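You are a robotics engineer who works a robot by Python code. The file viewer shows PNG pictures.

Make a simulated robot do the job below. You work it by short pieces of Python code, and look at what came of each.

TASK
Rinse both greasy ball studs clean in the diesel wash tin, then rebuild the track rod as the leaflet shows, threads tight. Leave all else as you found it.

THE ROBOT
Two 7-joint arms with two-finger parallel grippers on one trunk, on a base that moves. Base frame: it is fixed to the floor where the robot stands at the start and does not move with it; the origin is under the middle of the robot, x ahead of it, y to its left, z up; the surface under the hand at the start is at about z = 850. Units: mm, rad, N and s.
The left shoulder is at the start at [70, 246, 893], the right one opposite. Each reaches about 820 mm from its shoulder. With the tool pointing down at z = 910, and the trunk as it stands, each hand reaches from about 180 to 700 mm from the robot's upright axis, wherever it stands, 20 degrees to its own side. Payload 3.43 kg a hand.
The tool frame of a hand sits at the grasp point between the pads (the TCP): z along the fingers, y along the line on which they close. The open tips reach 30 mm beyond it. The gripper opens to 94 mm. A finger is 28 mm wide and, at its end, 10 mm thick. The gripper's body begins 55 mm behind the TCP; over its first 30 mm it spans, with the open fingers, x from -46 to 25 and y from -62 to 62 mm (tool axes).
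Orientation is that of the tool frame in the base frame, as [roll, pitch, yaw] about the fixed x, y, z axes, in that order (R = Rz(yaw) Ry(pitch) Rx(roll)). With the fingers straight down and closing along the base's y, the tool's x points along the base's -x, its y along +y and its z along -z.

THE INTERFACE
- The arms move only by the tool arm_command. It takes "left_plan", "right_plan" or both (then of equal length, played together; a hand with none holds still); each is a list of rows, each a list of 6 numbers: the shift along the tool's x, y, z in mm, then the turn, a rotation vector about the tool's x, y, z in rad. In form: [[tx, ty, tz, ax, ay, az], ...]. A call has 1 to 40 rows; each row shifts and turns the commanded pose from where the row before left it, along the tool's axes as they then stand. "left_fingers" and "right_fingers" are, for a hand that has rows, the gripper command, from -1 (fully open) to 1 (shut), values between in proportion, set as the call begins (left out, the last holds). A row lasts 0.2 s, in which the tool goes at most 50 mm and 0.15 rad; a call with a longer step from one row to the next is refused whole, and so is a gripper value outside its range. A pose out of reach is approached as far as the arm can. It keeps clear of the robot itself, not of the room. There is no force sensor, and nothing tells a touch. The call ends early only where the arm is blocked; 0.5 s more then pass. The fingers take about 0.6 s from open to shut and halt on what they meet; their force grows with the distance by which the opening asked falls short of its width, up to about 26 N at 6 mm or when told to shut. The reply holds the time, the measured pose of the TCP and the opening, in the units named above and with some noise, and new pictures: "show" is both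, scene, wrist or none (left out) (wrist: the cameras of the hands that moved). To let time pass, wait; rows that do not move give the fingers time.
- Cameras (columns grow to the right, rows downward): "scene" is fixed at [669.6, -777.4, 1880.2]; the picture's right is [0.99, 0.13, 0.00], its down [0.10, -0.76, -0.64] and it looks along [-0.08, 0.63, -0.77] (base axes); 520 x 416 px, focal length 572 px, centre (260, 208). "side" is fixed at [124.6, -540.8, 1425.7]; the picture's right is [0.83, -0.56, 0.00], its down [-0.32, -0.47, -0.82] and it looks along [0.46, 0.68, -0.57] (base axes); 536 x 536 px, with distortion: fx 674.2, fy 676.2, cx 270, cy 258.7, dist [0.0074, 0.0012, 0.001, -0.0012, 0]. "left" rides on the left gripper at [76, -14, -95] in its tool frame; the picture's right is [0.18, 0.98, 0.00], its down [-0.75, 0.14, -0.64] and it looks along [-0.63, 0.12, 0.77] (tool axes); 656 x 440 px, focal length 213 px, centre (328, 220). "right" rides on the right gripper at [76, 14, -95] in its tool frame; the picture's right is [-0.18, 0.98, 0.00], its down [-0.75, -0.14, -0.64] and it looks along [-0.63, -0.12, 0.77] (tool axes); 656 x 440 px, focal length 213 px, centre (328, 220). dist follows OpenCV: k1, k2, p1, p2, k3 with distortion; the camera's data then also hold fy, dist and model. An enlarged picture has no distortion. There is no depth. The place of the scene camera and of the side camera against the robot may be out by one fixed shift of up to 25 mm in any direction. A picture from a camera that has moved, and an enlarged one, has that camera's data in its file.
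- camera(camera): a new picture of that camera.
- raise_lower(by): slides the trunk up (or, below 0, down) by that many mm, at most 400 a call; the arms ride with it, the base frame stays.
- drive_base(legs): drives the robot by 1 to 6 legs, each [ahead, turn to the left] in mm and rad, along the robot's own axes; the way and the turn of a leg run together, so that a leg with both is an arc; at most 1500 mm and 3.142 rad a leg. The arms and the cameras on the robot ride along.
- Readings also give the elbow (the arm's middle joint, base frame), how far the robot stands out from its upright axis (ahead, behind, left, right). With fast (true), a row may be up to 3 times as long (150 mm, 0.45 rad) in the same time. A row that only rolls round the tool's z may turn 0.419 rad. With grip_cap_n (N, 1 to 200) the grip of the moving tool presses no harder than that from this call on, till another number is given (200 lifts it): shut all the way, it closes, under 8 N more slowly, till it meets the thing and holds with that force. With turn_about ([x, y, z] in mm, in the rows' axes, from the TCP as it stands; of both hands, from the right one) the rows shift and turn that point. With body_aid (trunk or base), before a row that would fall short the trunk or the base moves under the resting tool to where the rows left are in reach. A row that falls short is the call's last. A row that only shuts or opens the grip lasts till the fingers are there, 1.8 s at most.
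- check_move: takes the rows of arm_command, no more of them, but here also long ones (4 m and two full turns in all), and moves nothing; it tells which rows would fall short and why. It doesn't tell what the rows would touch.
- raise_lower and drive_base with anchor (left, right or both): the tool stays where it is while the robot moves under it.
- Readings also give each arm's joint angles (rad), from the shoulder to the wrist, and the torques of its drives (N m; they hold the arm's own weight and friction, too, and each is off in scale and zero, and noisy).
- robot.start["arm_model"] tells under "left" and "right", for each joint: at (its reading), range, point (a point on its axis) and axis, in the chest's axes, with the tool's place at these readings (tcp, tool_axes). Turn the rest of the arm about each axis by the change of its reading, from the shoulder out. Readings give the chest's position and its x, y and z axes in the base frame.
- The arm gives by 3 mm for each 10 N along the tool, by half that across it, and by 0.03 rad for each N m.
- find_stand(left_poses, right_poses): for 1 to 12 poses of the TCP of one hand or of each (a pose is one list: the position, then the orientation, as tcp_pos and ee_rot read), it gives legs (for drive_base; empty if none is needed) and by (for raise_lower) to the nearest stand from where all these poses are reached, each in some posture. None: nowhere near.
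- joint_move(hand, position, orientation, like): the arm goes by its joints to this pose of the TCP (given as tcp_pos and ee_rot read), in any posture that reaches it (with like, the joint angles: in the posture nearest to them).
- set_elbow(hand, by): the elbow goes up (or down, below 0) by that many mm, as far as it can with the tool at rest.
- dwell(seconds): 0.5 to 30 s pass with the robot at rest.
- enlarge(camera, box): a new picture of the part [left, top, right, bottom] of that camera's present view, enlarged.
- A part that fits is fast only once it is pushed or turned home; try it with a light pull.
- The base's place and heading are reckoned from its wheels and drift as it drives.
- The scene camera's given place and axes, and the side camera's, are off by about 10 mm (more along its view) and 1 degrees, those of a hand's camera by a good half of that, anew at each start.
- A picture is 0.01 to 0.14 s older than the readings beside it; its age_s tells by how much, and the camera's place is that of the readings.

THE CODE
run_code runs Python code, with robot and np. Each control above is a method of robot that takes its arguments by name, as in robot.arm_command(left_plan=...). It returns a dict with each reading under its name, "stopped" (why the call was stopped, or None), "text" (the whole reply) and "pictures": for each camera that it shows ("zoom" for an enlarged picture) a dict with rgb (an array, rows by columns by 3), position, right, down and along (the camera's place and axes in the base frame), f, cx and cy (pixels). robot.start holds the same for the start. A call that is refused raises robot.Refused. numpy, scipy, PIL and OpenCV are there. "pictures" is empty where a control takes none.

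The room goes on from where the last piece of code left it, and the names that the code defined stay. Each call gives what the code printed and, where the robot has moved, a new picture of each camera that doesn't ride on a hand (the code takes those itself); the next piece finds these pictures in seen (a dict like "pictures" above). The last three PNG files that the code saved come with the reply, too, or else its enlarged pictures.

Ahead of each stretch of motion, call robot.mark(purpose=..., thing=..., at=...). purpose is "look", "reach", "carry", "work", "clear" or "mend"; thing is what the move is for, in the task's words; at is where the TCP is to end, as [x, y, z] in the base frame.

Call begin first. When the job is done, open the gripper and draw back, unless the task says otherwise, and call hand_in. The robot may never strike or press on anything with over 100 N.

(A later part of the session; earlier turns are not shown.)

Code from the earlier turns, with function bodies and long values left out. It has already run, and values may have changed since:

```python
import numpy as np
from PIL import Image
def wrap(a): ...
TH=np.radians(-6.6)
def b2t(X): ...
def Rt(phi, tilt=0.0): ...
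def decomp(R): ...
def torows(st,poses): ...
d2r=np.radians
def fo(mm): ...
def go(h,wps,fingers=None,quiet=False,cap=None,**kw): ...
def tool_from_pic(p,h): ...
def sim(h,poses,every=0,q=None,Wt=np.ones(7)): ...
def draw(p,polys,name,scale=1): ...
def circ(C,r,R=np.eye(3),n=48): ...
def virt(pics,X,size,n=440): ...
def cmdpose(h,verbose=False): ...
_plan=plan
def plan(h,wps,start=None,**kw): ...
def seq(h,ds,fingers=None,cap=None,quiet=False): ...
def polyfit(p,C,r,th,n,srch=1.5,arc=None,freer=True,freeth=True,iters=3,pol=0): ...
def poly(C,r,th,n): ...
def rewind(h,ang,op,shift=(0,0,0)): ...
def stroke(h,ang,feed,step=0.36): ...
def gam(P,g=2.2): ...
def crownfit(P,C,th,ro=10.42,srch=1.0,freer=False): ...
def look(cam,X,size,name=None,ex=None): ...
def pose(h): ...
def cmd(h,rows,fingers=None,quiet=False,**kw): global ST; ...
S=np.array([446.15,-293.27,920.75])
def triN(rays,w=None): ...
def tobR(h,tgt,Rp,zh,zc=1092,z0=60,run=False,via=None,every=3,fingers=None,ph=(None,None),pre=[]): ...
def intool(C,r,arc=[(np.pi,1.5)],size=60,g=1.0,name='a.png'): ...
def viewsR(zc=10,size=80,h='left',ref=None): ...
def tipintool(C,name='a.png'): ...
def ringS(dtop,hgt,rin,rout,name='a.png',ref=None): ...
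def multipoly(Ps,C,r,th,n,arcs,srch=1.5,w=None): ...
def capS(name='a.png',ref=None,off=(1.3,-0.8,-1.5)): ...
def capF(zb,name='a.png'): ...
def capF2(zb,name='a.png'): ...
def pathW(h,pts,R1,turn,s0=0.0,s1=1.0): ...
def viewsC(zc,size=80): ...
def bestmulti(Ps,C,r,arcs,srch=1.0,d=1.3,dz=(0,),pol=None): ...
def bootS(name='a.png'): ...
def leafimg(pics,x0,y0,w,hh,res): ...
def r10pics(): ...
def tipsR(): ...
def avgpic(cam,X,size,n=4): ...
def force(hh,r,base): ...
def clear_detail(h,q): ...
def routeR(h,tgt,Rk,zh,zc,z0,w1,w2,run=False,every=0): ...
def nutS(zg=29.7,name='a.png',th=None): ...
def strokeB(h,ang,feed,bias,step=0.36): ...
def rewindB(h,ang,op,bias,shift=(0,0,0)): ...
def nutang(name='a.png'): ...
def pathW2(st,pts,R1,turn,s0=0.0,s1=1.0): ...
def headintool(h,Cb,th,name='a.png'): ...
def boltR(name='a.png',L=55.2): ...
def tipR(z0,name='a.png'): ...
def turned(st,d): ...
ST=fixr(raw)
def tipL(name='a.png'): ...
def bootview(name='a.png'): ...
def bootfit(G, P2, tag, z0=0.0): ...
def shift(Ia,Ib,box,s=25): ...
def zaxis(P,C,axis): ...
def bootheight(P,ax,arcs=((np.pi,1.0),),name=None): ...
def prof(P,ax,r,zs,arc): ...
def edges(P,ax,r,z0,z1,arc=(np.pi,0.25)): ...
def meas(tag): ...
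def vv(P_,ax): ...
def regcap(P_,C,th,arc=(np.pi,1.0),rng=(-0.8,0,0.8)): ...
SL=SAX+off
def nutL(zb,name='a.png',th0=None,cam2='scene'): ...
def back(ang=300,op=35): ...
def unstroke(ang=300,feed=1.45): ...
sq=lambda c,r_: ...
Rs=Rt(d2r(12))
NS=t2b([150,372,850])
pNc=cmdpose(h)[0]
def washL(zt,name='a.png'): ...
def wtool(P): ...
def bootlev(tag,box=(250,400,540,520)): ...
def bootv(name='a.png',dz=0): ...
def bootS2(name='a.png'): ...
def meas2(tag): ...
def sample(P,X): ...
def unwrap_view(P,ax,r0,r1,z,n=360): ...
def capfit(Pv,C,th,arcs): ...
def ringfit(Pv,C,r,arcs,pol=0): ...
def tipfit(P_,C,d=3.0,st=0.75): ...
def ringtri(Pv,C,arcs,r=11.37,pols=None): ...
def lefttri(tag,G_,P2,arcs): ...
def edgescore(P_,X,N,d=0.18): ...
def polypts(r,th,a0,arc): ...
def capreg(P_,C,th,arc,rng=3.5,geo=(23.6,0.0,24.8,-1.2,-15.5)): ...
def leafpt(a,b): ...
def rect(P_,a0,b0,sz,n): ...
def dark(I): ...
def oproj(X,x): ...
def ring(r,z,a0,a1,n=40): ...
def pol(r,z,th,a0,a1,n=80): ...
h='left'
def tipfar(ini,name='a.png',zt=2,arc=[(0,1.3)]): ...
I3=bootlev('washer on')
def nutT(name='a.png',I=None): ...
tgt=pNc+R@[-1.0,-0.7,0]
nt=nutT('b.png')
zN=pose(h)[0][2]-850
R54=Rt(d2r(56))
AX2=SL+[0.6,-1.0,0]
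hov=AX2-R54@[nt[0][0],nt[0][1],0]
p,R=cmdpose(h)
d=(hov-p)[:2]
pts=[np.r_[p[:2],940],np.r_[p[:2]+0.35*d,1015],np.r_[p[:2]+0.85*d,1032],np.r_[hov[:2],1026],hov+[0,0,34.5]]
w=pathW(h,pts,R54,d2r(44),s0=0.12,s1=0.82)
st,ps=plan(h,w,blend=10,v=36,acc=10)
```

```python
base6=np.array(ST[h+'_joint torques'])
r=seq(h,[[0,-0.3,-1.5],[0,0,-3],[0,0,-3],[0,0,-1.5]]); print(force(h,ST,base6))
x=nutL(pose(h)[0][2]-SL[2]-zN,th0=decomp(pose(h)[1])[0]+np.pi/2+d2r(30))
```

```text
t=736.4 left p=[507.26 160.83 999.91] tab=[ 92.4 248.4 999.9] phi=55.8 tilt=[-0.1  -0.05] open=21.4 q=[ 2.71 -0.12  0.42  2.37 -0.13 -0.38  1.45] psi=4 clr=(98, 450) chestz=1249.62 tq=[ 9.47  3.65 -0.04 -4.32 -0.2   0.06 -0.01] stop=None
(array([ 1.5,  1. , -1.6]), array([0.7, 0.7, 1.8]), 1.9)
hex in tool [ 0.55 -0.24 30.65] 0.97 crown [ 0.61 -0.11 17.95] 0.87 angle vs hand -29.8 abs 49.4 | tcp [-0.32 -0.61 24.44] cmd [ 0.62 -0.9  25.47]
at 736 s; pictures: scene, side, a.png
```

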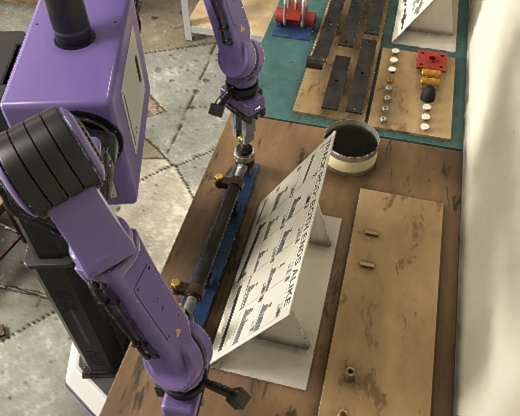

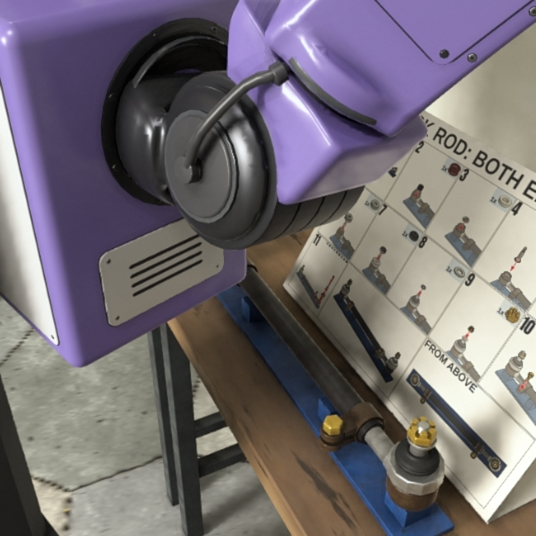

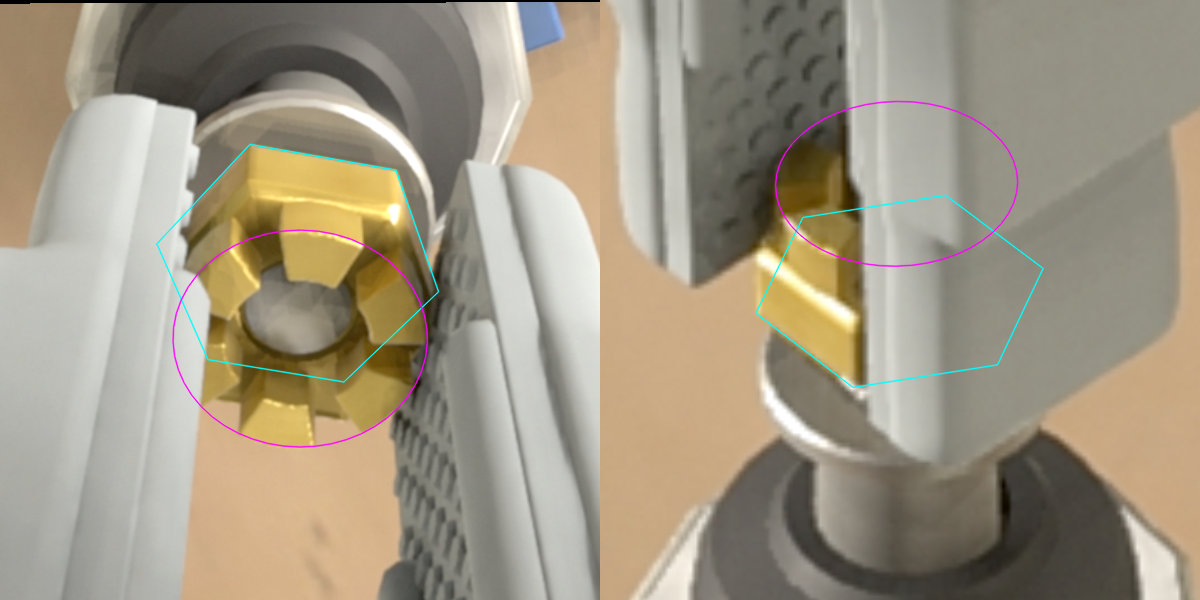

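```python
robot.mark(purpose='work',thing='castle nut, left end',at=[float(x) for x in SL+[0,0,18]])
r=seq(h,[[-0.3,0.1,-1.4],[0,0,-1.3]]); print(force(h,ST,base6))
print(np.round(pose(h)[0]-SL,2),np.round(cmdpose(h)[0]-SL,2))
r=stroke(h,d2r(300),1.4); print(force(h,ST,base6))
x=nutL(pose(h)[0][2]-SL[2]-zN,th0=decomp(pose(h)[1])[0]+np.pi/2+d2r(30)); TOT=300
```

```text
t=737.1 left p=[507.16 160.83 999.81] tab=[ 92.3 248.3 999.8] phi=55.8 tilt=[-0.21 -0.05] open=21.4 q=[ 2.71 -0.12  0.42  2.37 -0.13 -0.38  1.45] psi=4 clr=(99, 450) chestz=1249.42 tq=[ 7.73  2.05 -0.24 -3.28 -0.18 -0.12 -0.04] stop=None
(array([ 1. ,  1.4, -8.2]), array([0.7, 0.7, 1.8]), 1.1)
[-0.31 -0.41 24.26] [ 0.29 -0.79 22.79]
t=741.2 left p=[509.05 159.92 998.71] tab=[ 94.2 247.7 998.7] phi=116.2 tilt=[-0.15 -0.11] open=21.4 q=[ 2.1   0.7   0.88  2.37 -1.17 -1.25 -2.65] psi=63 clr=(116, 448) chestz=1248.42 tq=[ 9.26 -1.1   5.09 -1.08 -0.26 -0.38 -0.01] stop=None
(array([-2.8, -2.4, 10. ]), array([0.6, 0.7, 1.3]), 14.3)
hex in tool [ 0.57 -0.26 30.65] 0.97 crown [ 0.58 -0.1  17.95] 0.93 angle vs hand -29.7 abs 50.0 | tcp [ 0.36 -1.   23.34] cmd [ 0.29 -0.8  21.4 ]
at 741 s; pictures: scene, side, a.png
```

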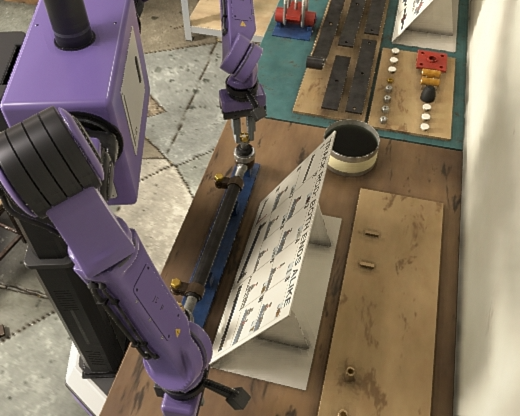

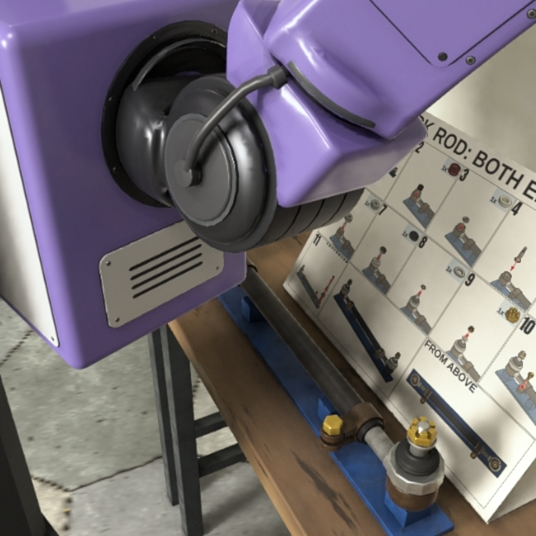

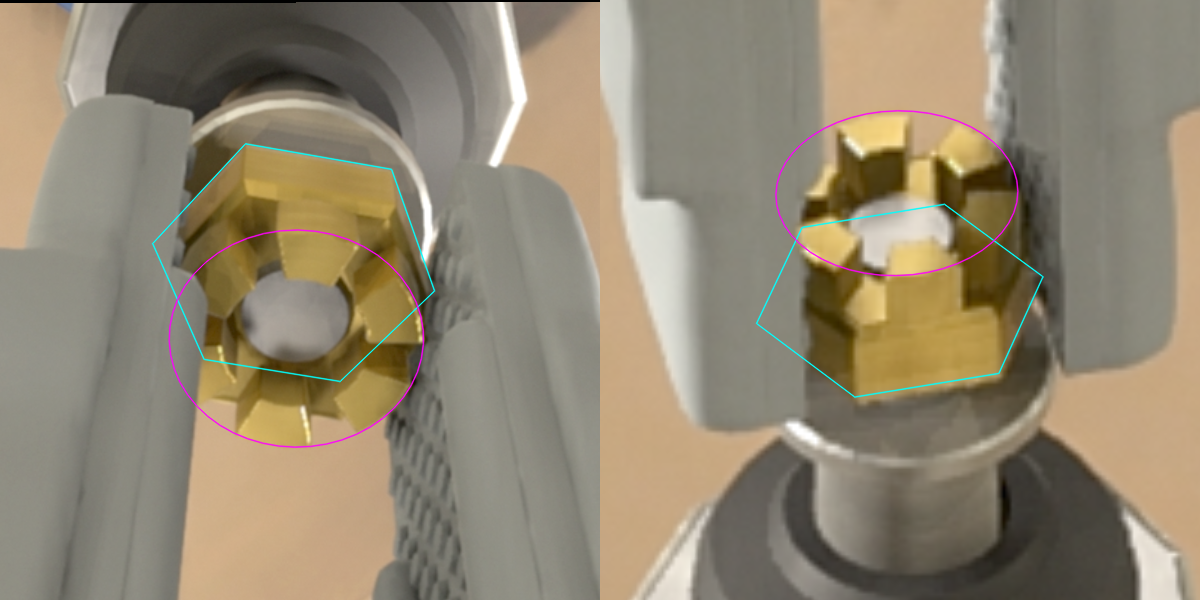

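```python
r=rewind(h,d2r(300),35,shift=(0,0,1.5))
x=nutL(-8.5,th0=decomp(pose(h)[1])[0]+np.pi/2+d2r(30))
```

```text
t=745.1 left p=[509.55 160.41 998.21] tab=[ 94.7 248.2 998.2] phi=56.5 tilt=[-0.21 -0.23] open=35.3 q=[ 2.7  -0.13  0.41  2.37 -0.12 -0.37  1.44] psi=4 clr=(99, 450) chestz=1249.52 tq=[ 9.11  2.7   0.3  -3.64 -0.04 -0.14  0.04] stop=None
hex in tool [ 1.23 -0.17 30.22] 1.0 crown [ 1.2  -0.15 17.52] 1.0 angle vs hand 29.9 abs 49.8 | tcp [ 0.49 -0.77 22.42] cmd [ 0.31 -0.8  22.89]
at 745 s; pictures: scene, side, a.png
```

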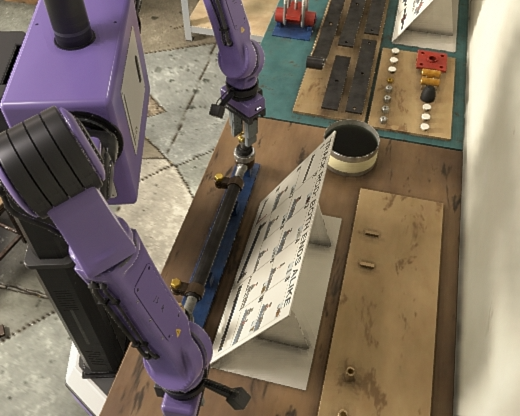

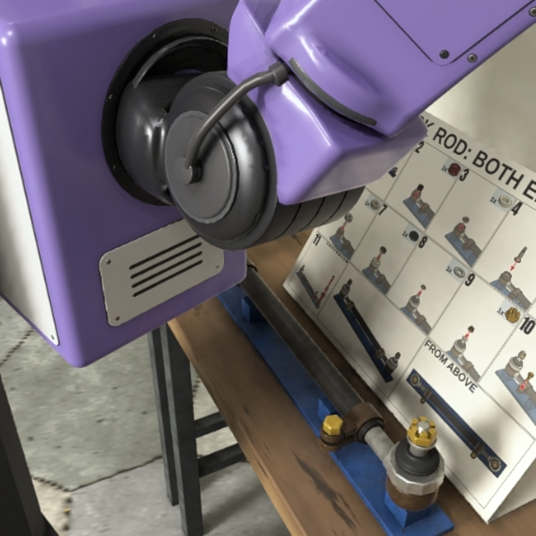

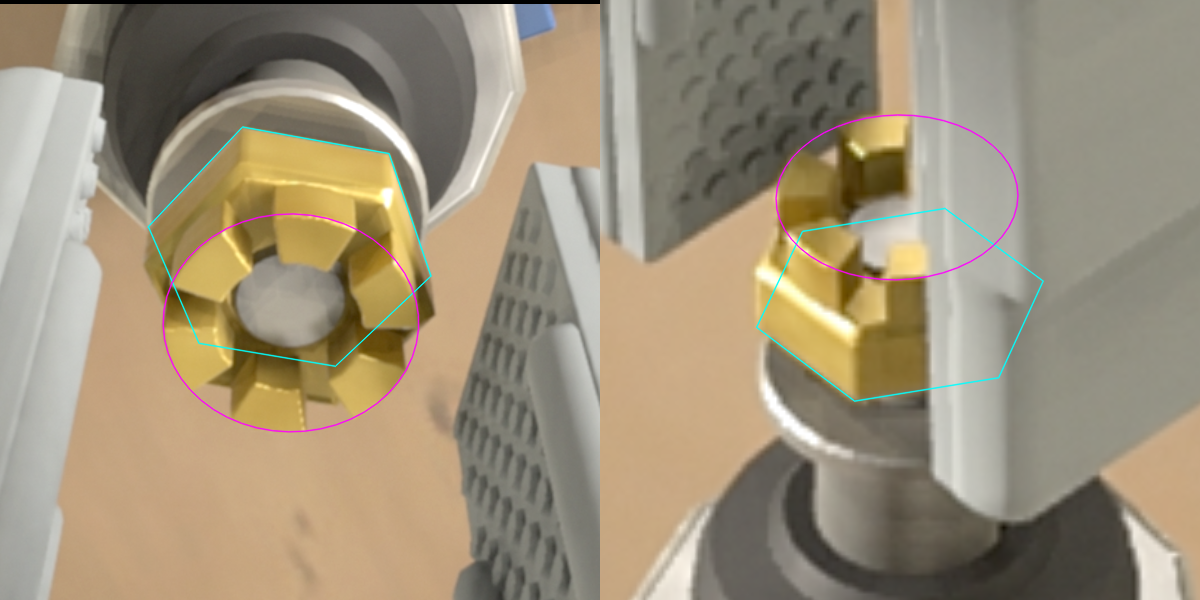

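```python
for k in range(3):
    r=stroke(h,d2r(300),1.4); TOT+=300
    assert not r['stopped'] and 20<r[h+'_opening']<23
    r=rewind(h,d2r(300),35,shift=(-0.15,-0.15,0.35))
    zb=-7.1-TOT/1466*7.1
    x=nutL(zb,th0=decomp(pose(h)[1])[0]+np.pi/2+d2r(30))
    if abs(abs(x[1])-30)>8 or np.linalg.norm(x[0][:2]-[0.4,-0.2])>2: print('check'); break
```

```text
t=750.0 left p=[506.56 161.34 997.91] tab=[ 91.6 248.8 997.9] phi=116.1 tilt=[ 0.09 -0.17] open=21.5 q=[ 2.07  0.71  0.89  2.37 -1.18 -1.26 -2.65] psi=64 clr=(115, 449) chestz=1248.32 tq=[12.37 -1.32  7.14 -1.83 -0.2   0.    0.06] stop=None
t=754.7 left p=[508.86 161.42 996.41] tab=[ 93.9 249.1 996.4] phi=56.0 tilt=[-0.15 -0.11] open=35.2 q=[ 2.69 -0.12  0.42  2.37 -0.15 -0.37  1.46] psi=4 clr=(98, 451) chestz=1249.02 tq=[ 9.01  2.54  0.37 -3.62 -0.16 -0.05 -0.01] stop=None
hex in tool [ 1.2  -0.28 30.05] 1.0 crown [ 1.28 -0.3  17.35] 1.0 angle vs hand -29.9 abs 49.6 | tcp [-0.29 -0.03 20.75] cmd [ 0.13 -0.92 21.83]
t=759.3 left p=[509.06 160.72 996.21] tab=[ 94.2 248.5 996.2] phi=115.7 tilt=[ 0.09 -0.17] open=20.8 q=[ 2.07  0.7   0.9   2.37 -1.18 -1.27 -2.65] psi=64 clr=(115, 448) chestz=1247.72 tq=[11.3  -1.51  7.19 -2.48 -0.52 -0.06  0.  ] stop=None
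t=763.3 left p=[508.95 160.42 996.71] tab=[ 94.1 248.1 996.7] phi=56.4 tilt=[ 0.2  -0.11] open=35.3 q=[ 2.68 -0.11  0.42  2.37 -0.21 -0.38  1.52] psi=6 clr=(98, 451) chestz=1249.42 tq=[ 9.07  3.22  0.73 -3.44 -0.17 -0.01 -0.01] stop=None
hex in tool [ 0.39 -0.57 30.94] 1.0 crown [ 0.35 -0.5  18.24] 1.0 angle vs hand 29.5 abs 49.2 | tcp [-0.25 -1.23 20.18] cmd [-0.   -1.07 20.77]
t=767.9 left p=[509.06 160.92 994.41] tab=[ 94.1 248.7 994.4] phi=116.0 tilt=[-0.09  0.12] open=21.1 q=[ 2.06  0.7   0.89  2.37 -1.19 -1.26 -2.65] psi=64 clr=(115, 449) chestz=1248.62 tq=[10.76 -2.14  5.9  -0.6   0.36  0.07  0.06] stop=None
t=771.8 left p=[508.26 161.13 996.01] tab=[ 93.3 248.8 996. ] phi=56.5 tilt=[-0.15  0.  ] open=35.4 q=[ 2.68 -0.1   0.42  2.37 -0.22 -0.37  1.53] psi=6 clr=(96, 449) chestz=1249.22 tq=[ 9.3   3.07  0.79 -3.43 -0.13 -0.08  0.02] stop=None
hex in tool [ 0.12 -0.47 31.83] 0.95 crown [ 0.06 -0.43 19.13] 1.0 angle vs hand 29.2 abs 49.1 | tcp [-0.11 -0.8  19.62] cmd [-0.14 -1.19 19.71]
at 772 s; pictures: scene, side, a.png
```

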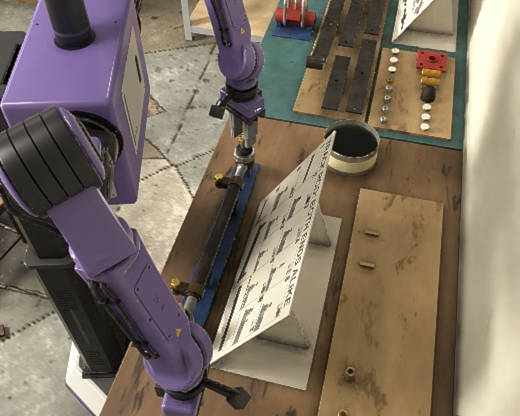

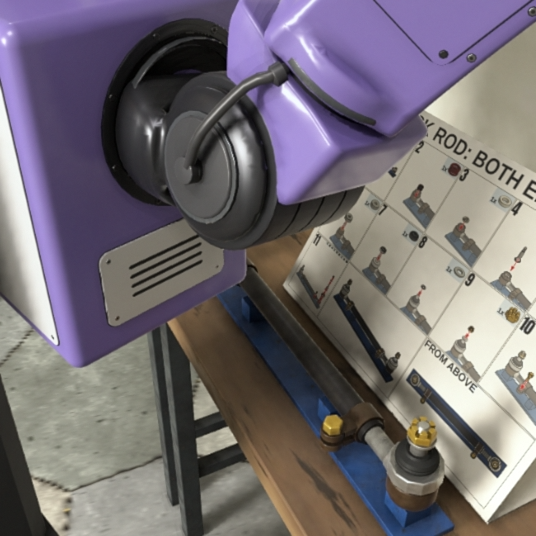

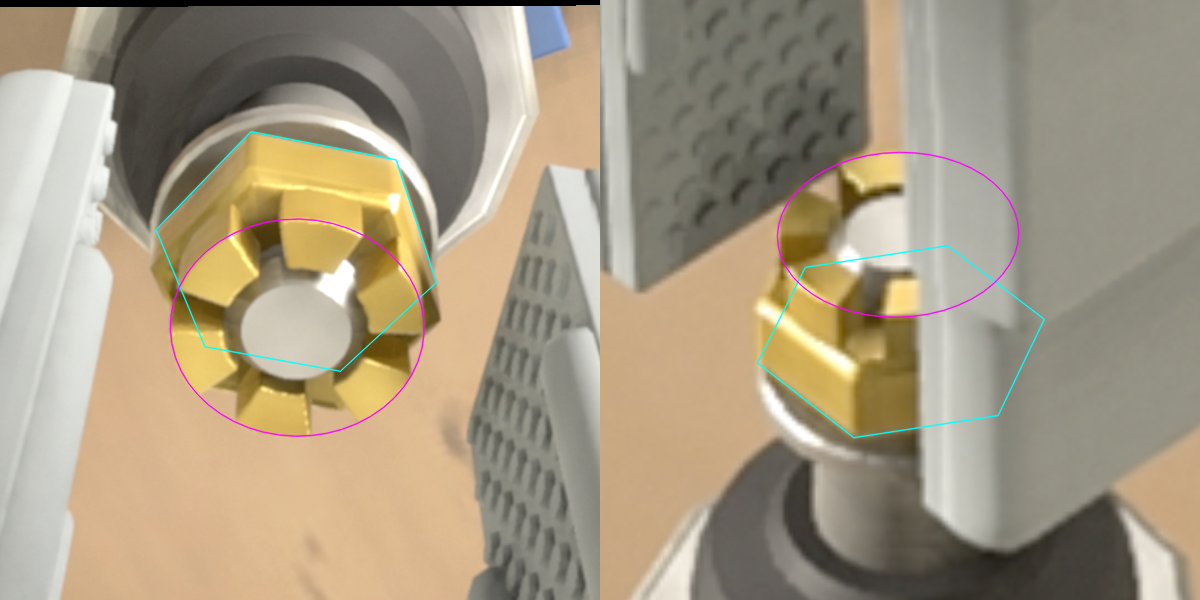

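```python
def lag(h):
    return round(np.degrees(wrap(decomp(pose(h)[1])[0]-decomp(cmdpose(h)[1])[0])),1)
r=stroke(h,d2r(250),1.2); TOT+=250; print('lag',lag(h))
x=nutL(-14.1,th0=decomp(pose(h)[1])[0]+np.pi/2+d2r(30))
for k in range(4):
    if abs(ST[h+'_joint torques'][6])>0.35: break
    r=cmd(h,[[0,0,0.04,0,0,d2r(6)],[0,0,0.04,0,0,d2r(6)]],quiet=True); TOT+=12
    print(TOT,'j7',r[h+'_joint torques'][6],'open',r[h+'_opening'],'lag',lag(h),'q7',r[h+'_joint angles'][6])
x=nutL(-14.2,th0=decomp(pose(h)[1])[0]+np.pi/2+d2r(30))
```

```text
t=776.0 left p=[507.86 160.83 993.01] tab=[ 93.  248.4 993. ] phi=166.3 tilt=[-0.14  0.17] open=21.2 q=[ 2.15  0.64  0.81  2.37 -1.18 -1.16 -1.8 ] psi=59 clr=(101, 410) chestz=1247.82 tq=[10.97 -1.13  5.24 -0.41  0.08 -0.5  -0.12] stop=None
lag 0.2
hex in tool [ 0.61 -0.27 30.83] 0.97 crown [ 0.41  0.01 18.13] 0.5 angle vs hand 29.8 abs 39.5 | tcp [-0.69 -0.78 17.43] cmd [-0.15 -1.18 18.49]
1462 j7 -0.41 open 21.4 lag 1.0 q7 -1.997
hex in tool [ 0.62 -0.25 31.23] 0.97 crown [ 0.75 -0.14 18.53] 0.9 angle vs hand -29.1 abs 29.4 | tcp [-0.36 -0.62 17.73] cmd [-0.15 -1.17 18.39]
at 777 s; pictures: scene, side, a.png
```

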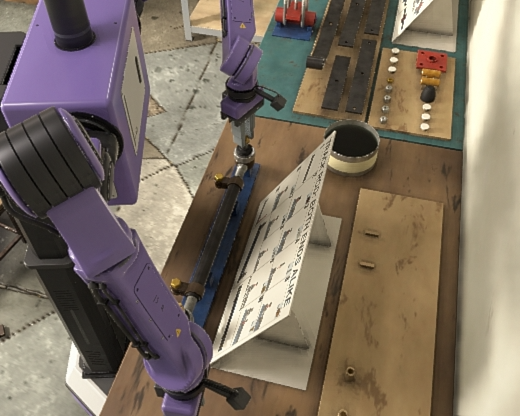

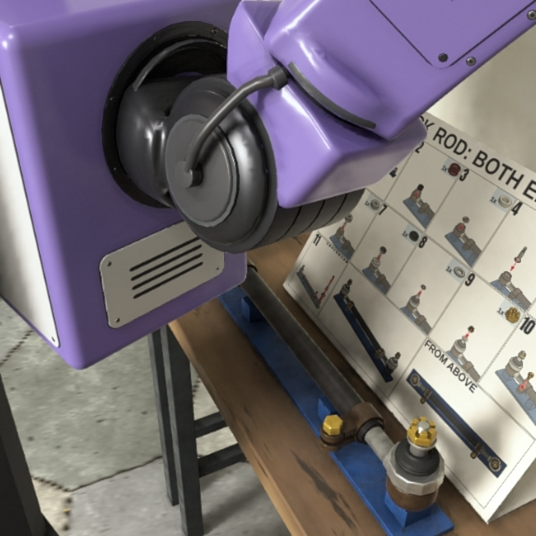

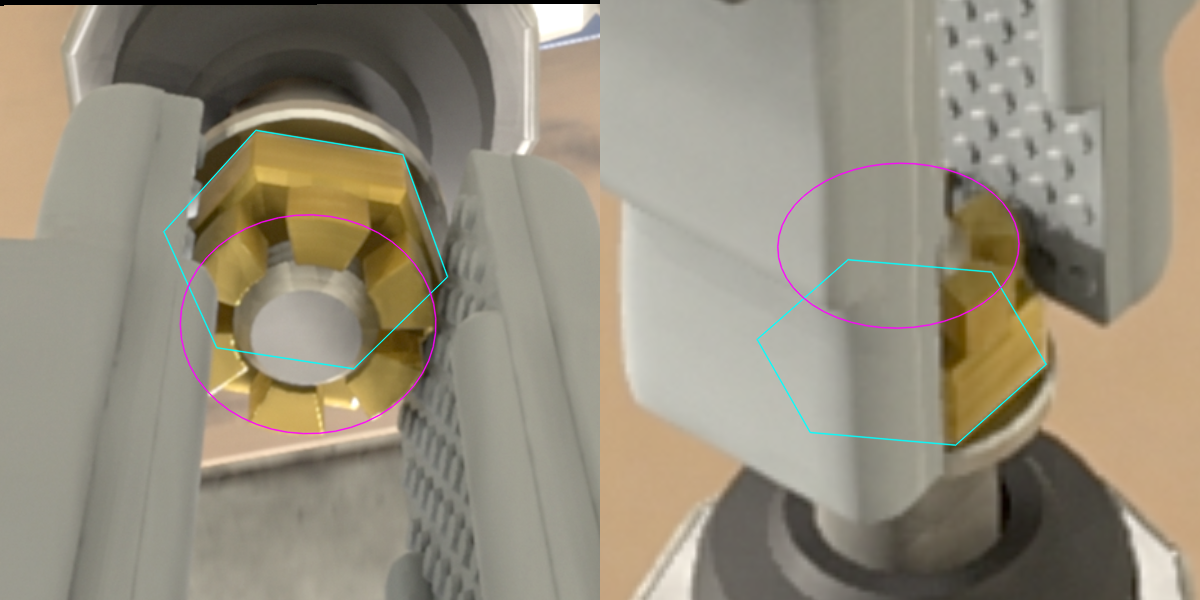

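```python
for k in range(2):
    r=cmd(h,[[0,0,0,0,0,d2r(3)],[0,0,0,0,0,d2r(3)]],quiet=True); TOT+=6
    print(TOT,'j7',r[h+'_joint torques'][6],'open',r[h+'_opening'],'lag',lag(h),'q7',r[h+'_joint angles'][6])
    x=nutL(-14.2,th0=d2r(28))
    if abs(r[h+'_joint torques'][6])>0.6 or r[h+'_opening']>22.5: break
```

```text
1468 j7 -0.52 open 21.5 lag 1.2 q7 -2.096
hex in tool [ 0.92 -0.32 30.97] 0.97 crown [ 1.12 -0.1  18.27] 0.87 angle vs hand -28.0 abs 24.7 | tcp [-0.91 -0.39 17.46] cmd [-0.16 -1.16 18.38]
1474 j7 -0.45 open 22.2 lag 0.8 q7 -2.203
hex in tool [ 0.17 -0.24 31.39] 1.0 crown [-0.   -0.07 18.69] 0.57 angle vs hand -23.5 abs 22.9 | tcp [-0.38 -1.3  17.89] cmd [-0.16 -1.16 18.36]
at 779 s; pictures: scene, side, a.png
```

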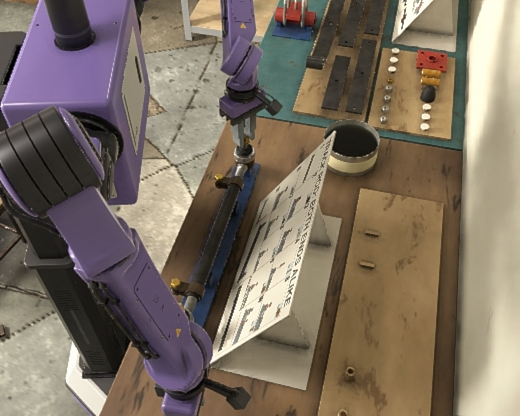

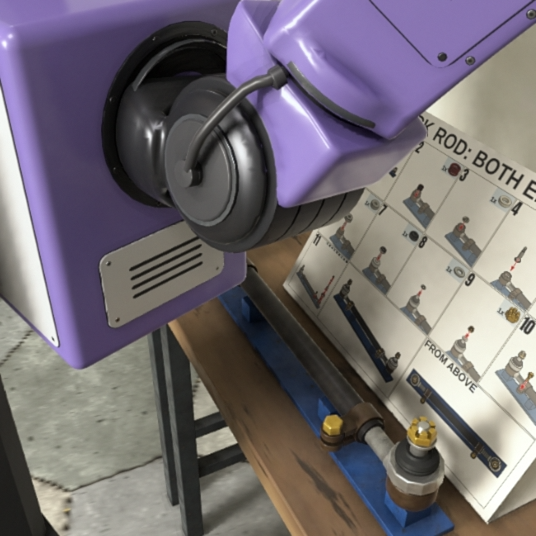

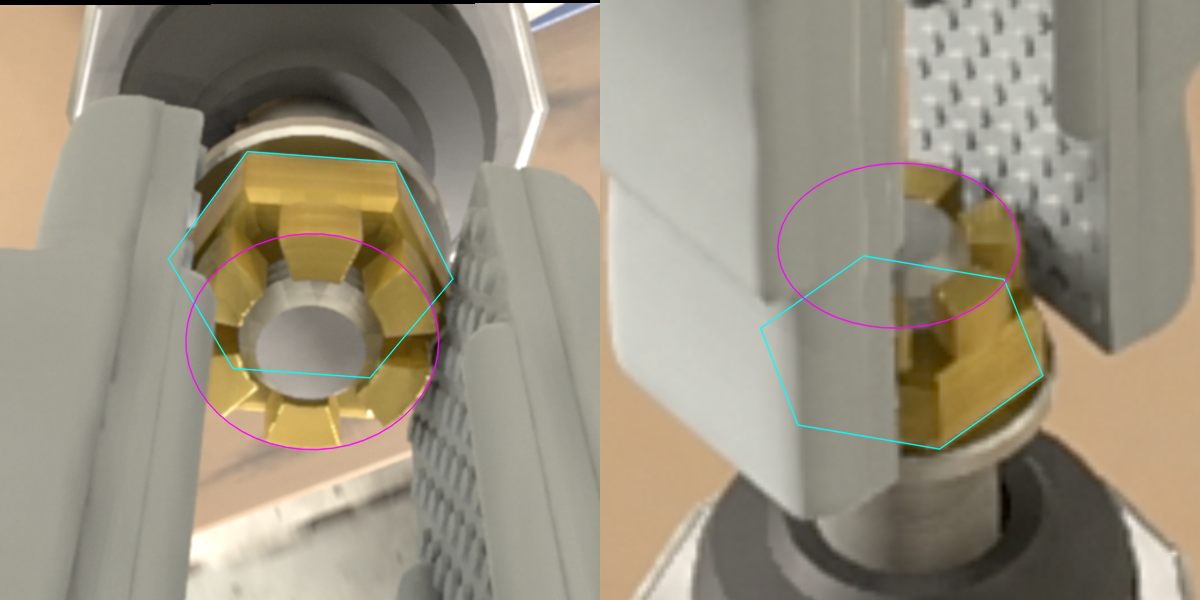

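```python
r=rewind(h,d2r(67),35)
x=nutL(-14.2,'b.png',th0=d2r(23))
r=cmd(h,[[0,0,0,0,0,0]],fingers=1,quiet=True); print('open',r[h+'_opening'])
r=cmd(h,[[0,0,0,0,0,d2r(3)],[0,0,0,0,0,d2r(3)]],quiet=True)
print('j7',r[h+'_joint torques'][6],'open',r[h+'_opening'],'lag',lag(h),'q7',r[h+'_joint angles'][6])
x=nutL(-14.2,th0=d2r(23))
```

```text
t=780.2 left p=[508.26 161.32 993.61] tab=[ 93.3 249.  993.6] phi=-150.7 tilt=[0.21 0.17] open=35.1 q=[ 2.25  0.57  0.73  2.37 -1.16 -1.04 -1.1 ] psi=52 clr=(99, 417) chestz=1249.72 tq=[11.28 -1.53  6.15 -2.09 -0.06 -0.14  0.04] stop=None
hex in tool [ 0.65  0.42 31.86] 1.0 crown [ 0.55  0.4  19.16] 1.0 angle vs hand -29.9 abs 22.9 | tcp [-0.16 -0.38 18.35] cmd [-0.16 -1.14 18.35]
open 21.2
j7 -0.49 open 22.2 lag 1.1 q7 -1.192
hex in tool [-0.24 -0.15 32.9 ] 1.0 crown [-0.63 -0.11 20.2 ] 1.0 angle vs hand -24.5 abs 23.0 | tcp [ 0.48 -1.19 19.4 ] cmd [-0.14 -1.14 18.35]
at 782 s; pictures: scene, side, b.png, a.png
```

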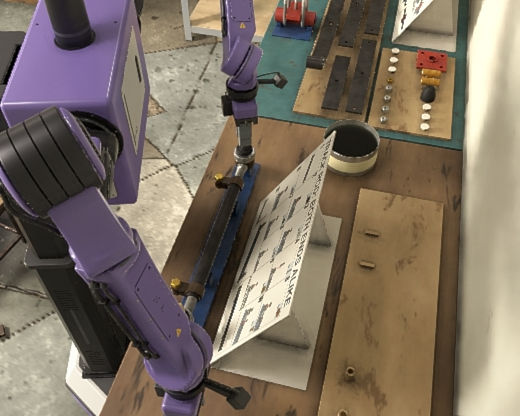

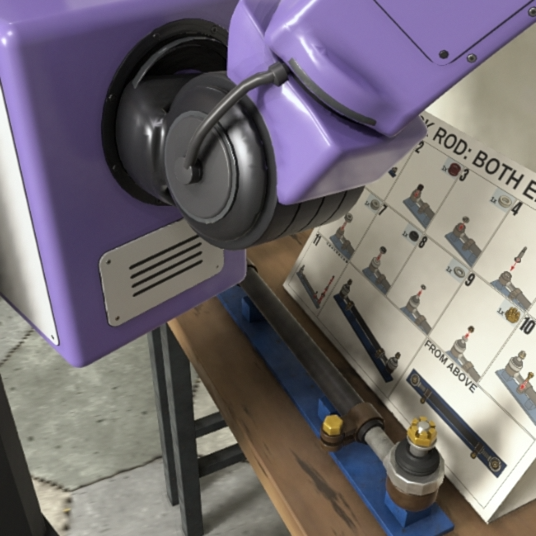

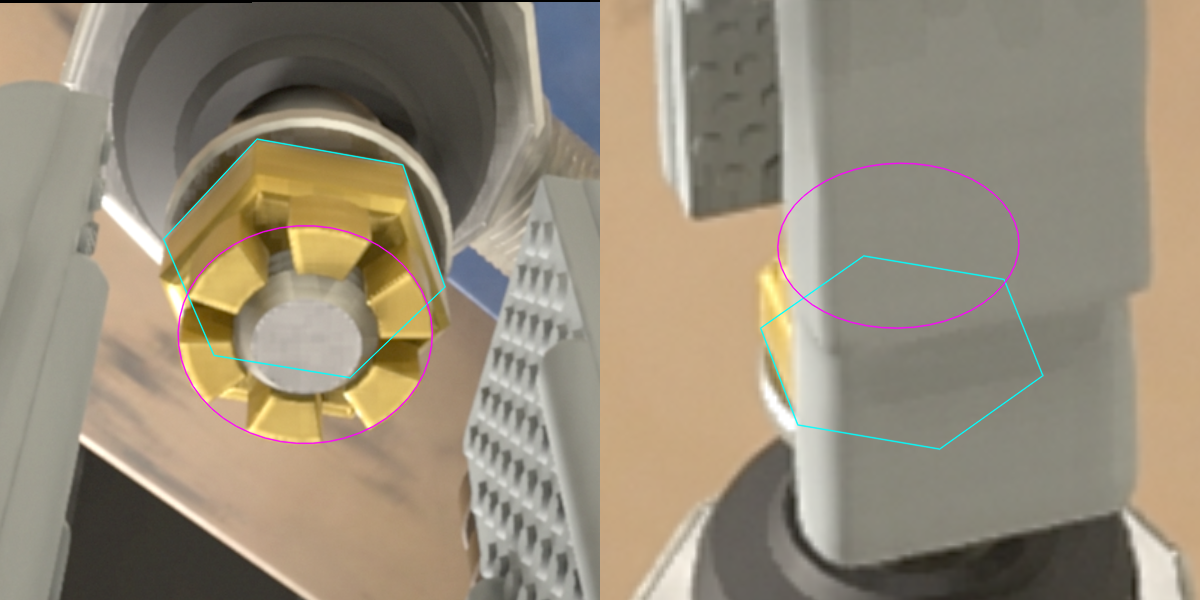

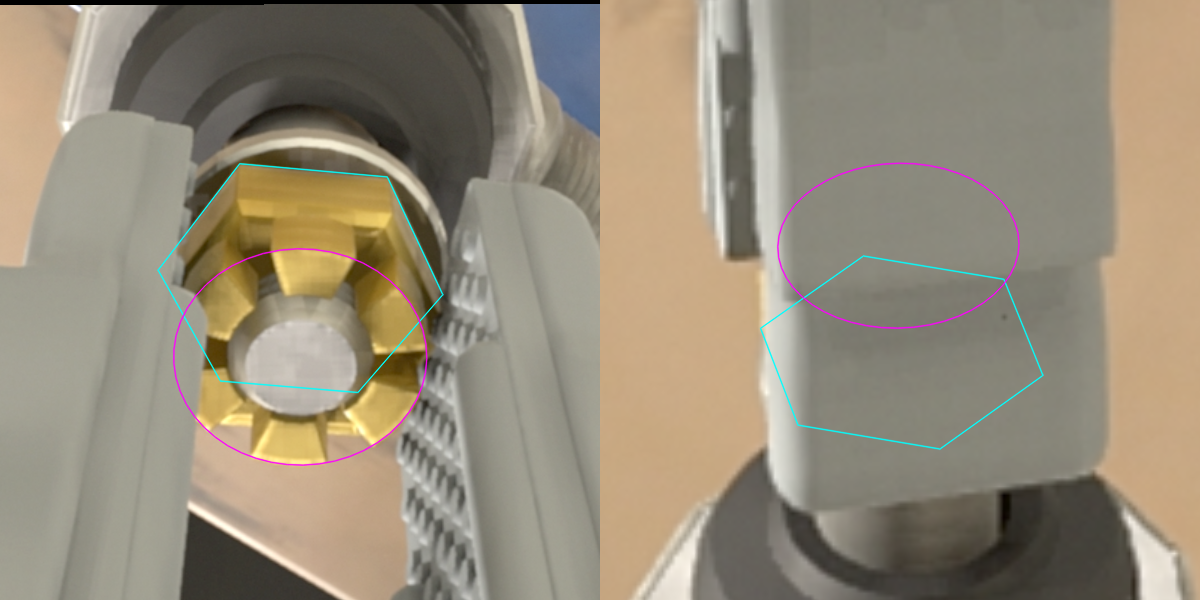

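```python
print('right cmd',np.round(b2t(cmdpose('right')[0]),1),'pose',np.round(b2t(pose('right')[0]),1),np.degrees(wrap(decomp(pose('right')[1])[0]-TH)))
pr,Rr_=pose('right')
for ph in (-177,-150,-120,160,130):
    Rg=Rt(d2r(ph)); print('== right phi',ph)
    pts=[(pr+[0,0,55],Rr_),(np.r_[S[:2],1025],Rg),(S+[0,0,42],Rg)]
    st,ps=_plan('right',pts,start=(pr,Rr_),blend=10); sim('right',ps)
    print(robot.check_move(right_plan=torows(st,ps))['text'])
```

```text
right cmd [ 157.9 -375.6  962.9] pose [ 159.4 -375.6  962.8] -177.45578463842884
== right phi -177
  sim 2 [ 152. -360. 1018.] psi 3 [ 2.96  0.34 -0.93  2.41  2.84  0.42 -0.67] (78, 344) err 4.6
  sim 3 [ 136. -325. 1020.] psi 3 [ 2.96  0.31 -0.87  2.47  2.84  0.42 -0.6 ] (60, 348) err 15.6
  sim 4 [ 120. -290. 1022.] psi 4 [ 2.96  0.31 -0.81  2.47  2.84  0.48 -0.58] (44, 341) err 38.4
  sim 5 [ 104. -254. 1023.] psi 6 [ 2.96  0.29 -0.72  2.47  2.84  0.55 -0.53] (26, 333) err 61.0
  sim 6 [  88. -219. 1024.] psi 7 [ 2.96  0.27 -0.59  2.47  2.84  0.64 -0.44] (14, 322) err 82.8
  sim 7 [  84. -210.  994.] psi 10 [ 2.96  0.38 -0.67  2.47  2.84  0.55 -0.5 ] (13, 331) err 89.5
  sim 8 [  84. -210.  972.] psi 3 [ 2.56  0.33 -0.4   2.47  2.84  0.19 -0.08] (-16, 340) err 72.7
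  sim 9 [  84. -210.  963.] psi 2 [ 2.51  0.34 -0.39  2.47  2.84  0.13 -0.05] (-17, 345) err 69.8
  worst clear [-17, 322] limit margin 0.01
right hand would fall short: row 3, 4, 5, 6, 7 (row 3: joint 1, 5 at its end (1 is at the shoulder); short by 9.0 mm and 0.0 rad; no clear posture reaches the last pose from here; it does with the base -100.0 mm ahead and 0.0 to the left; it does with the tool turned by [0.035, 0.524, 0.0] rad about the base axes; with body_aid the robot looks for a place from which the rows are in reach)
== right phi -150
  sim 2 [ 152. -360. 1018.] psi 3 [ 2.96  0.34 -0.93  2.41  2.84  0.42 -0.71] (76, 344) err 4.6
  sim 3 [ 136. -325. 1020.] psi 3 [ 2.96  0.31 -0.87  2.47  2.84  0.41 -0.75] (54, 350) err 15.5
  sim 4 [ 120. -290. 1022.] psi 4 [ 2.96  0.31 -0.81  2.47  2.84  0.48 -0.82] (36, 345) err 38.4
  sim 5 [ 104. -254. 1023.] psi 6 [ 2.96  0.29 -0.72  2.47  2.84  0.55 -0.87] (26, 339) err 60.9
  sim 6 [  88. -219. 1024.] psi 7 [ 2.96  0.27 -0.59  2.47  2.84  0.64 -0.89] (24, 331) err 82.7
  sim 7 [  84. -210.  994.] psi 10 [ 2.96  0.38 -0.67  2.47  2.84  0.55 -0.97] (25, 341) err 89.4
  sim 8 [  84. -210.  972.] psi 3 [ 2.56  0.33 -0.4   2.47  2.84  0.19 -0.55] (-6, 350) err 72.6
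  sim 9 [  84. -210.  963.] psi 2 [ 2.51  0.34 -0.39  2.47  2.84  0.13 -0.52] (-7, 355) err 69.7
  worst clear [-7, 331] limit margin 0.01
right hand would fall short: row 3, 4, 5, 6, 7 (row 3: joint 1, 5 at its end (1 is at the shoulder); short by 9.0 mm and 0.017 rad; no clear posture reaches the last pose from here; it does with the base -100.0 mm ahead and 0.0 to the left; it does with the tool turned by [0.471, 0.209, 0.0] rad about the base axes; with body_aid the robot looks for a place from which the rows are in reach)
== right phi -120
  sim 2 [ 155. -365. 1018.] psi 3 [ 2.96  0.35 -0.94  2.39  2.84  0.43 -0.75] (78, 342) err 4.2
  sim 3 [ 145. -344. 1019.] psi 2 [ 2.96  0.31 -0.9   2.46  2.84  0.39 -0.81] (60, 353) err 6.3
  sim 4 [ 135. -323. 1020.] psi 3 [ 2.96  0.3  -0.87  2.48  2.84  0.4  -0.91] (49, 355) err 14.6
  sim 5 [ 126. -301. 1021.] psi 4 [ 2.96  0.3  -0.83  2.48  2.84  0.44 -1.02] (42, 355) err 28.0
  sim 6 [ 116. -280. 1022.] psi 5 [ 2.96  0.31 -0.78  2.48  2.8   0.48 -1.09] (40, 356) err 41.7
  sim 7 [ 106. -259. 1023.] psi 7 [ 2.96  0.33 -0.7   2.48  2.7   0.51 -1.07] (38, 356) err 54.8
  sim 8 [  97. -238. 1024.] psi 11 [ 2.96  0.37 -0.61  2.48  2.57  0.55 -1.01] (32, 357) err 67.1
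  sim 9 [  87. -217. 1024.] psi 17 [ 2.96  0.44 -0.5   2.48  2.37  0.62 -0.9 ] (19, 359) err 78.2
  sim 10 [  84. -210.  995.] psi 35 [ 2.96  0.79 -0.48  2.48  1.71  0.74 -0.44] (5, 369) err 75.8
  sim 11 [  84. -210.  972.] psi 44 [ 2.96  0.97 -0.53  2.48  1.39  0.82 -0.28] (-1, 381) err 69.7
  sim 12 [  84. -210.  963.] psi 46 [ 2.96  1.03 -0.55  2.48  1.29  0.85 -0.23] (-3, 386) err 66.8
  worst clear [-3, 341] limit margin 0.01
right hand would fall short: row 3, 5, 6, 7, 8, 9, 10 (row 3: joint 1, 5 at its end (1 is at the shoulder); short by 8.0 mm and 0.017 rad; no clear posture reaches the last pose from here; it does with the base -100.0 mm ahead and 0.0 to the left; it does with the tool turned by [0.314, 0.419, 0.0] rad about the base axes; with body_aid the robot looks for a place from which the rows are in reach)
== right phi 160
  sim 2 [ 152. -360. 1018.] psi 3 [ 2.96  0.34 -0.93  2.41  2.84  0.42 -0.63] (77, 344) err 4.6
  sim 3 [ 136. -325. 1020.] psi 3 [ 2.96  0.31 -0.87  2.46  2.84  0.42 -0.48] (65, 348) err 15.6
  sim 4 [ 120. -290. 1022.] psi 4 [ 2.96  0.31 -0.81  2.46  2.84  0.48 -0.37] (55, 342) err 38.4
  sim 5 [ 104. -254. 1023.] psi 6 [ 2.96  0.29 -0.72  2.46  2.84  0.56 -0.24] (39, 335) err 61.1
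  sim 6 [  88. -219. 1024.] psi 7 [ 2.96  0.27 -0.59  2.46  2.84  0.64 -0.07] (21, 326) err 82.9
  sim 7 [  84. -210.  994.] psi 10 [ 2.96  0.38 -0.67  2.46  2.84  0.55 -0.1 ] (26, 336) err 89.6
  sim 8 [  84. -210.  972.] psi 3 [ 2.56  0.33 -0.4   2.46  2.84  0.19  0.32] (-12, 345) err 72.7
  sim 9 [  84. -210.  963.] psi 2 [ 2.51  0.34 -0.39  2.46  2.84  0.13  0.35] (-13, 350) err 69.9
  worst clear [-13, 326] limit margin 0.01
right hand would fall short: row 3, 4, 5, 6, 7 (row 3: joint 1, 5 at its end (1 is at the shoulder); short by 10.0 mm and 0.017 rad; no clear posture reaches the last pose from here; it does with the base -100.0 mm ahead and 0.0 to the left; it does with the tool turned by [-0.175, 0.489, 0.0] rad about the base axes; with body_aid the robot looks for a place from which the rows are in reach)
== right phi 130
  sim 2 [ 153. -363. 1018.] psi 3 [ 2.96  0.35 -0.93  2.4   2.79  0.42 -0.56] (76, 342) err 6.4
  sim 3 [ 143. -339. 1019.] psi 2 [ 2.96  0.3  -0.89  2.48  2.84  0.38 -0.4 ] (67, 354) err 6.6
  sim 4 [ 132. -315. 1020.] psi 3 [ 2.96  0.3  -0.85  2.48  2.84  0.42 -0.25] (57, 352) err 19.5
  sim 5 [ 121. -291. 1021.] psi 4 [ 2.96  0.3  -0.81  2.48  2.84  0.46 -0.1 ] (49, 351) err 35.0
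  sim 6 [ 110. -267. 1023.] psi 5 [ 2.96  0.29 -0.75  2.48  2.84  0.51  0.07] (44, 350) err 50.3
  sim 7 [  99. -243. 1024.] psi 6 [ 2.96  0.28 -0.68  2.48  2.84  0.56  0.24] (39, 350) err 65.4
  sim 8 [  88. -219. 1024.] psi 6 [ 2.96  0.25 -0.58  2.48  2.84  0.62  0.44] (35, 349) err 79.9
  sim 9 [  84. -210.  996.] psi 9 [ 2.96  0.36 -0.66  2.48  2.84  0.55  0.44] (30, 360) err 86.6
  sim 10 [  84. -210.  972.] psi 2 [ 2.57  0.33 -0.4   2.48  2.84  0.18  0.84] (3, 370) err 70.1
  sim 11 [  84. -210.  963.] psi 2 [ 2.52  0.33 -0.39  2.48  2.84  0.11  0.88] (1, 375) err 67.0
  worst clear [1, 341] limit margin 0.01
right hand would fall short: row 3, 5, 6, 7, 8, 9 (row 3: joint 1, 5 at its end (1 is at the shoulder); short by 10.0 mm and 0.017 rad; no clear posture reaches the last pose from here; it does with the base -100.0 mm ahead and 0.0 to the left; it does with the tool turned by [0.105, 0.506, 0.0] rad about the base axes; with body_aid the robot looks for a place from which the rows are in reach)
at 782 s; pictures: scene, side
```

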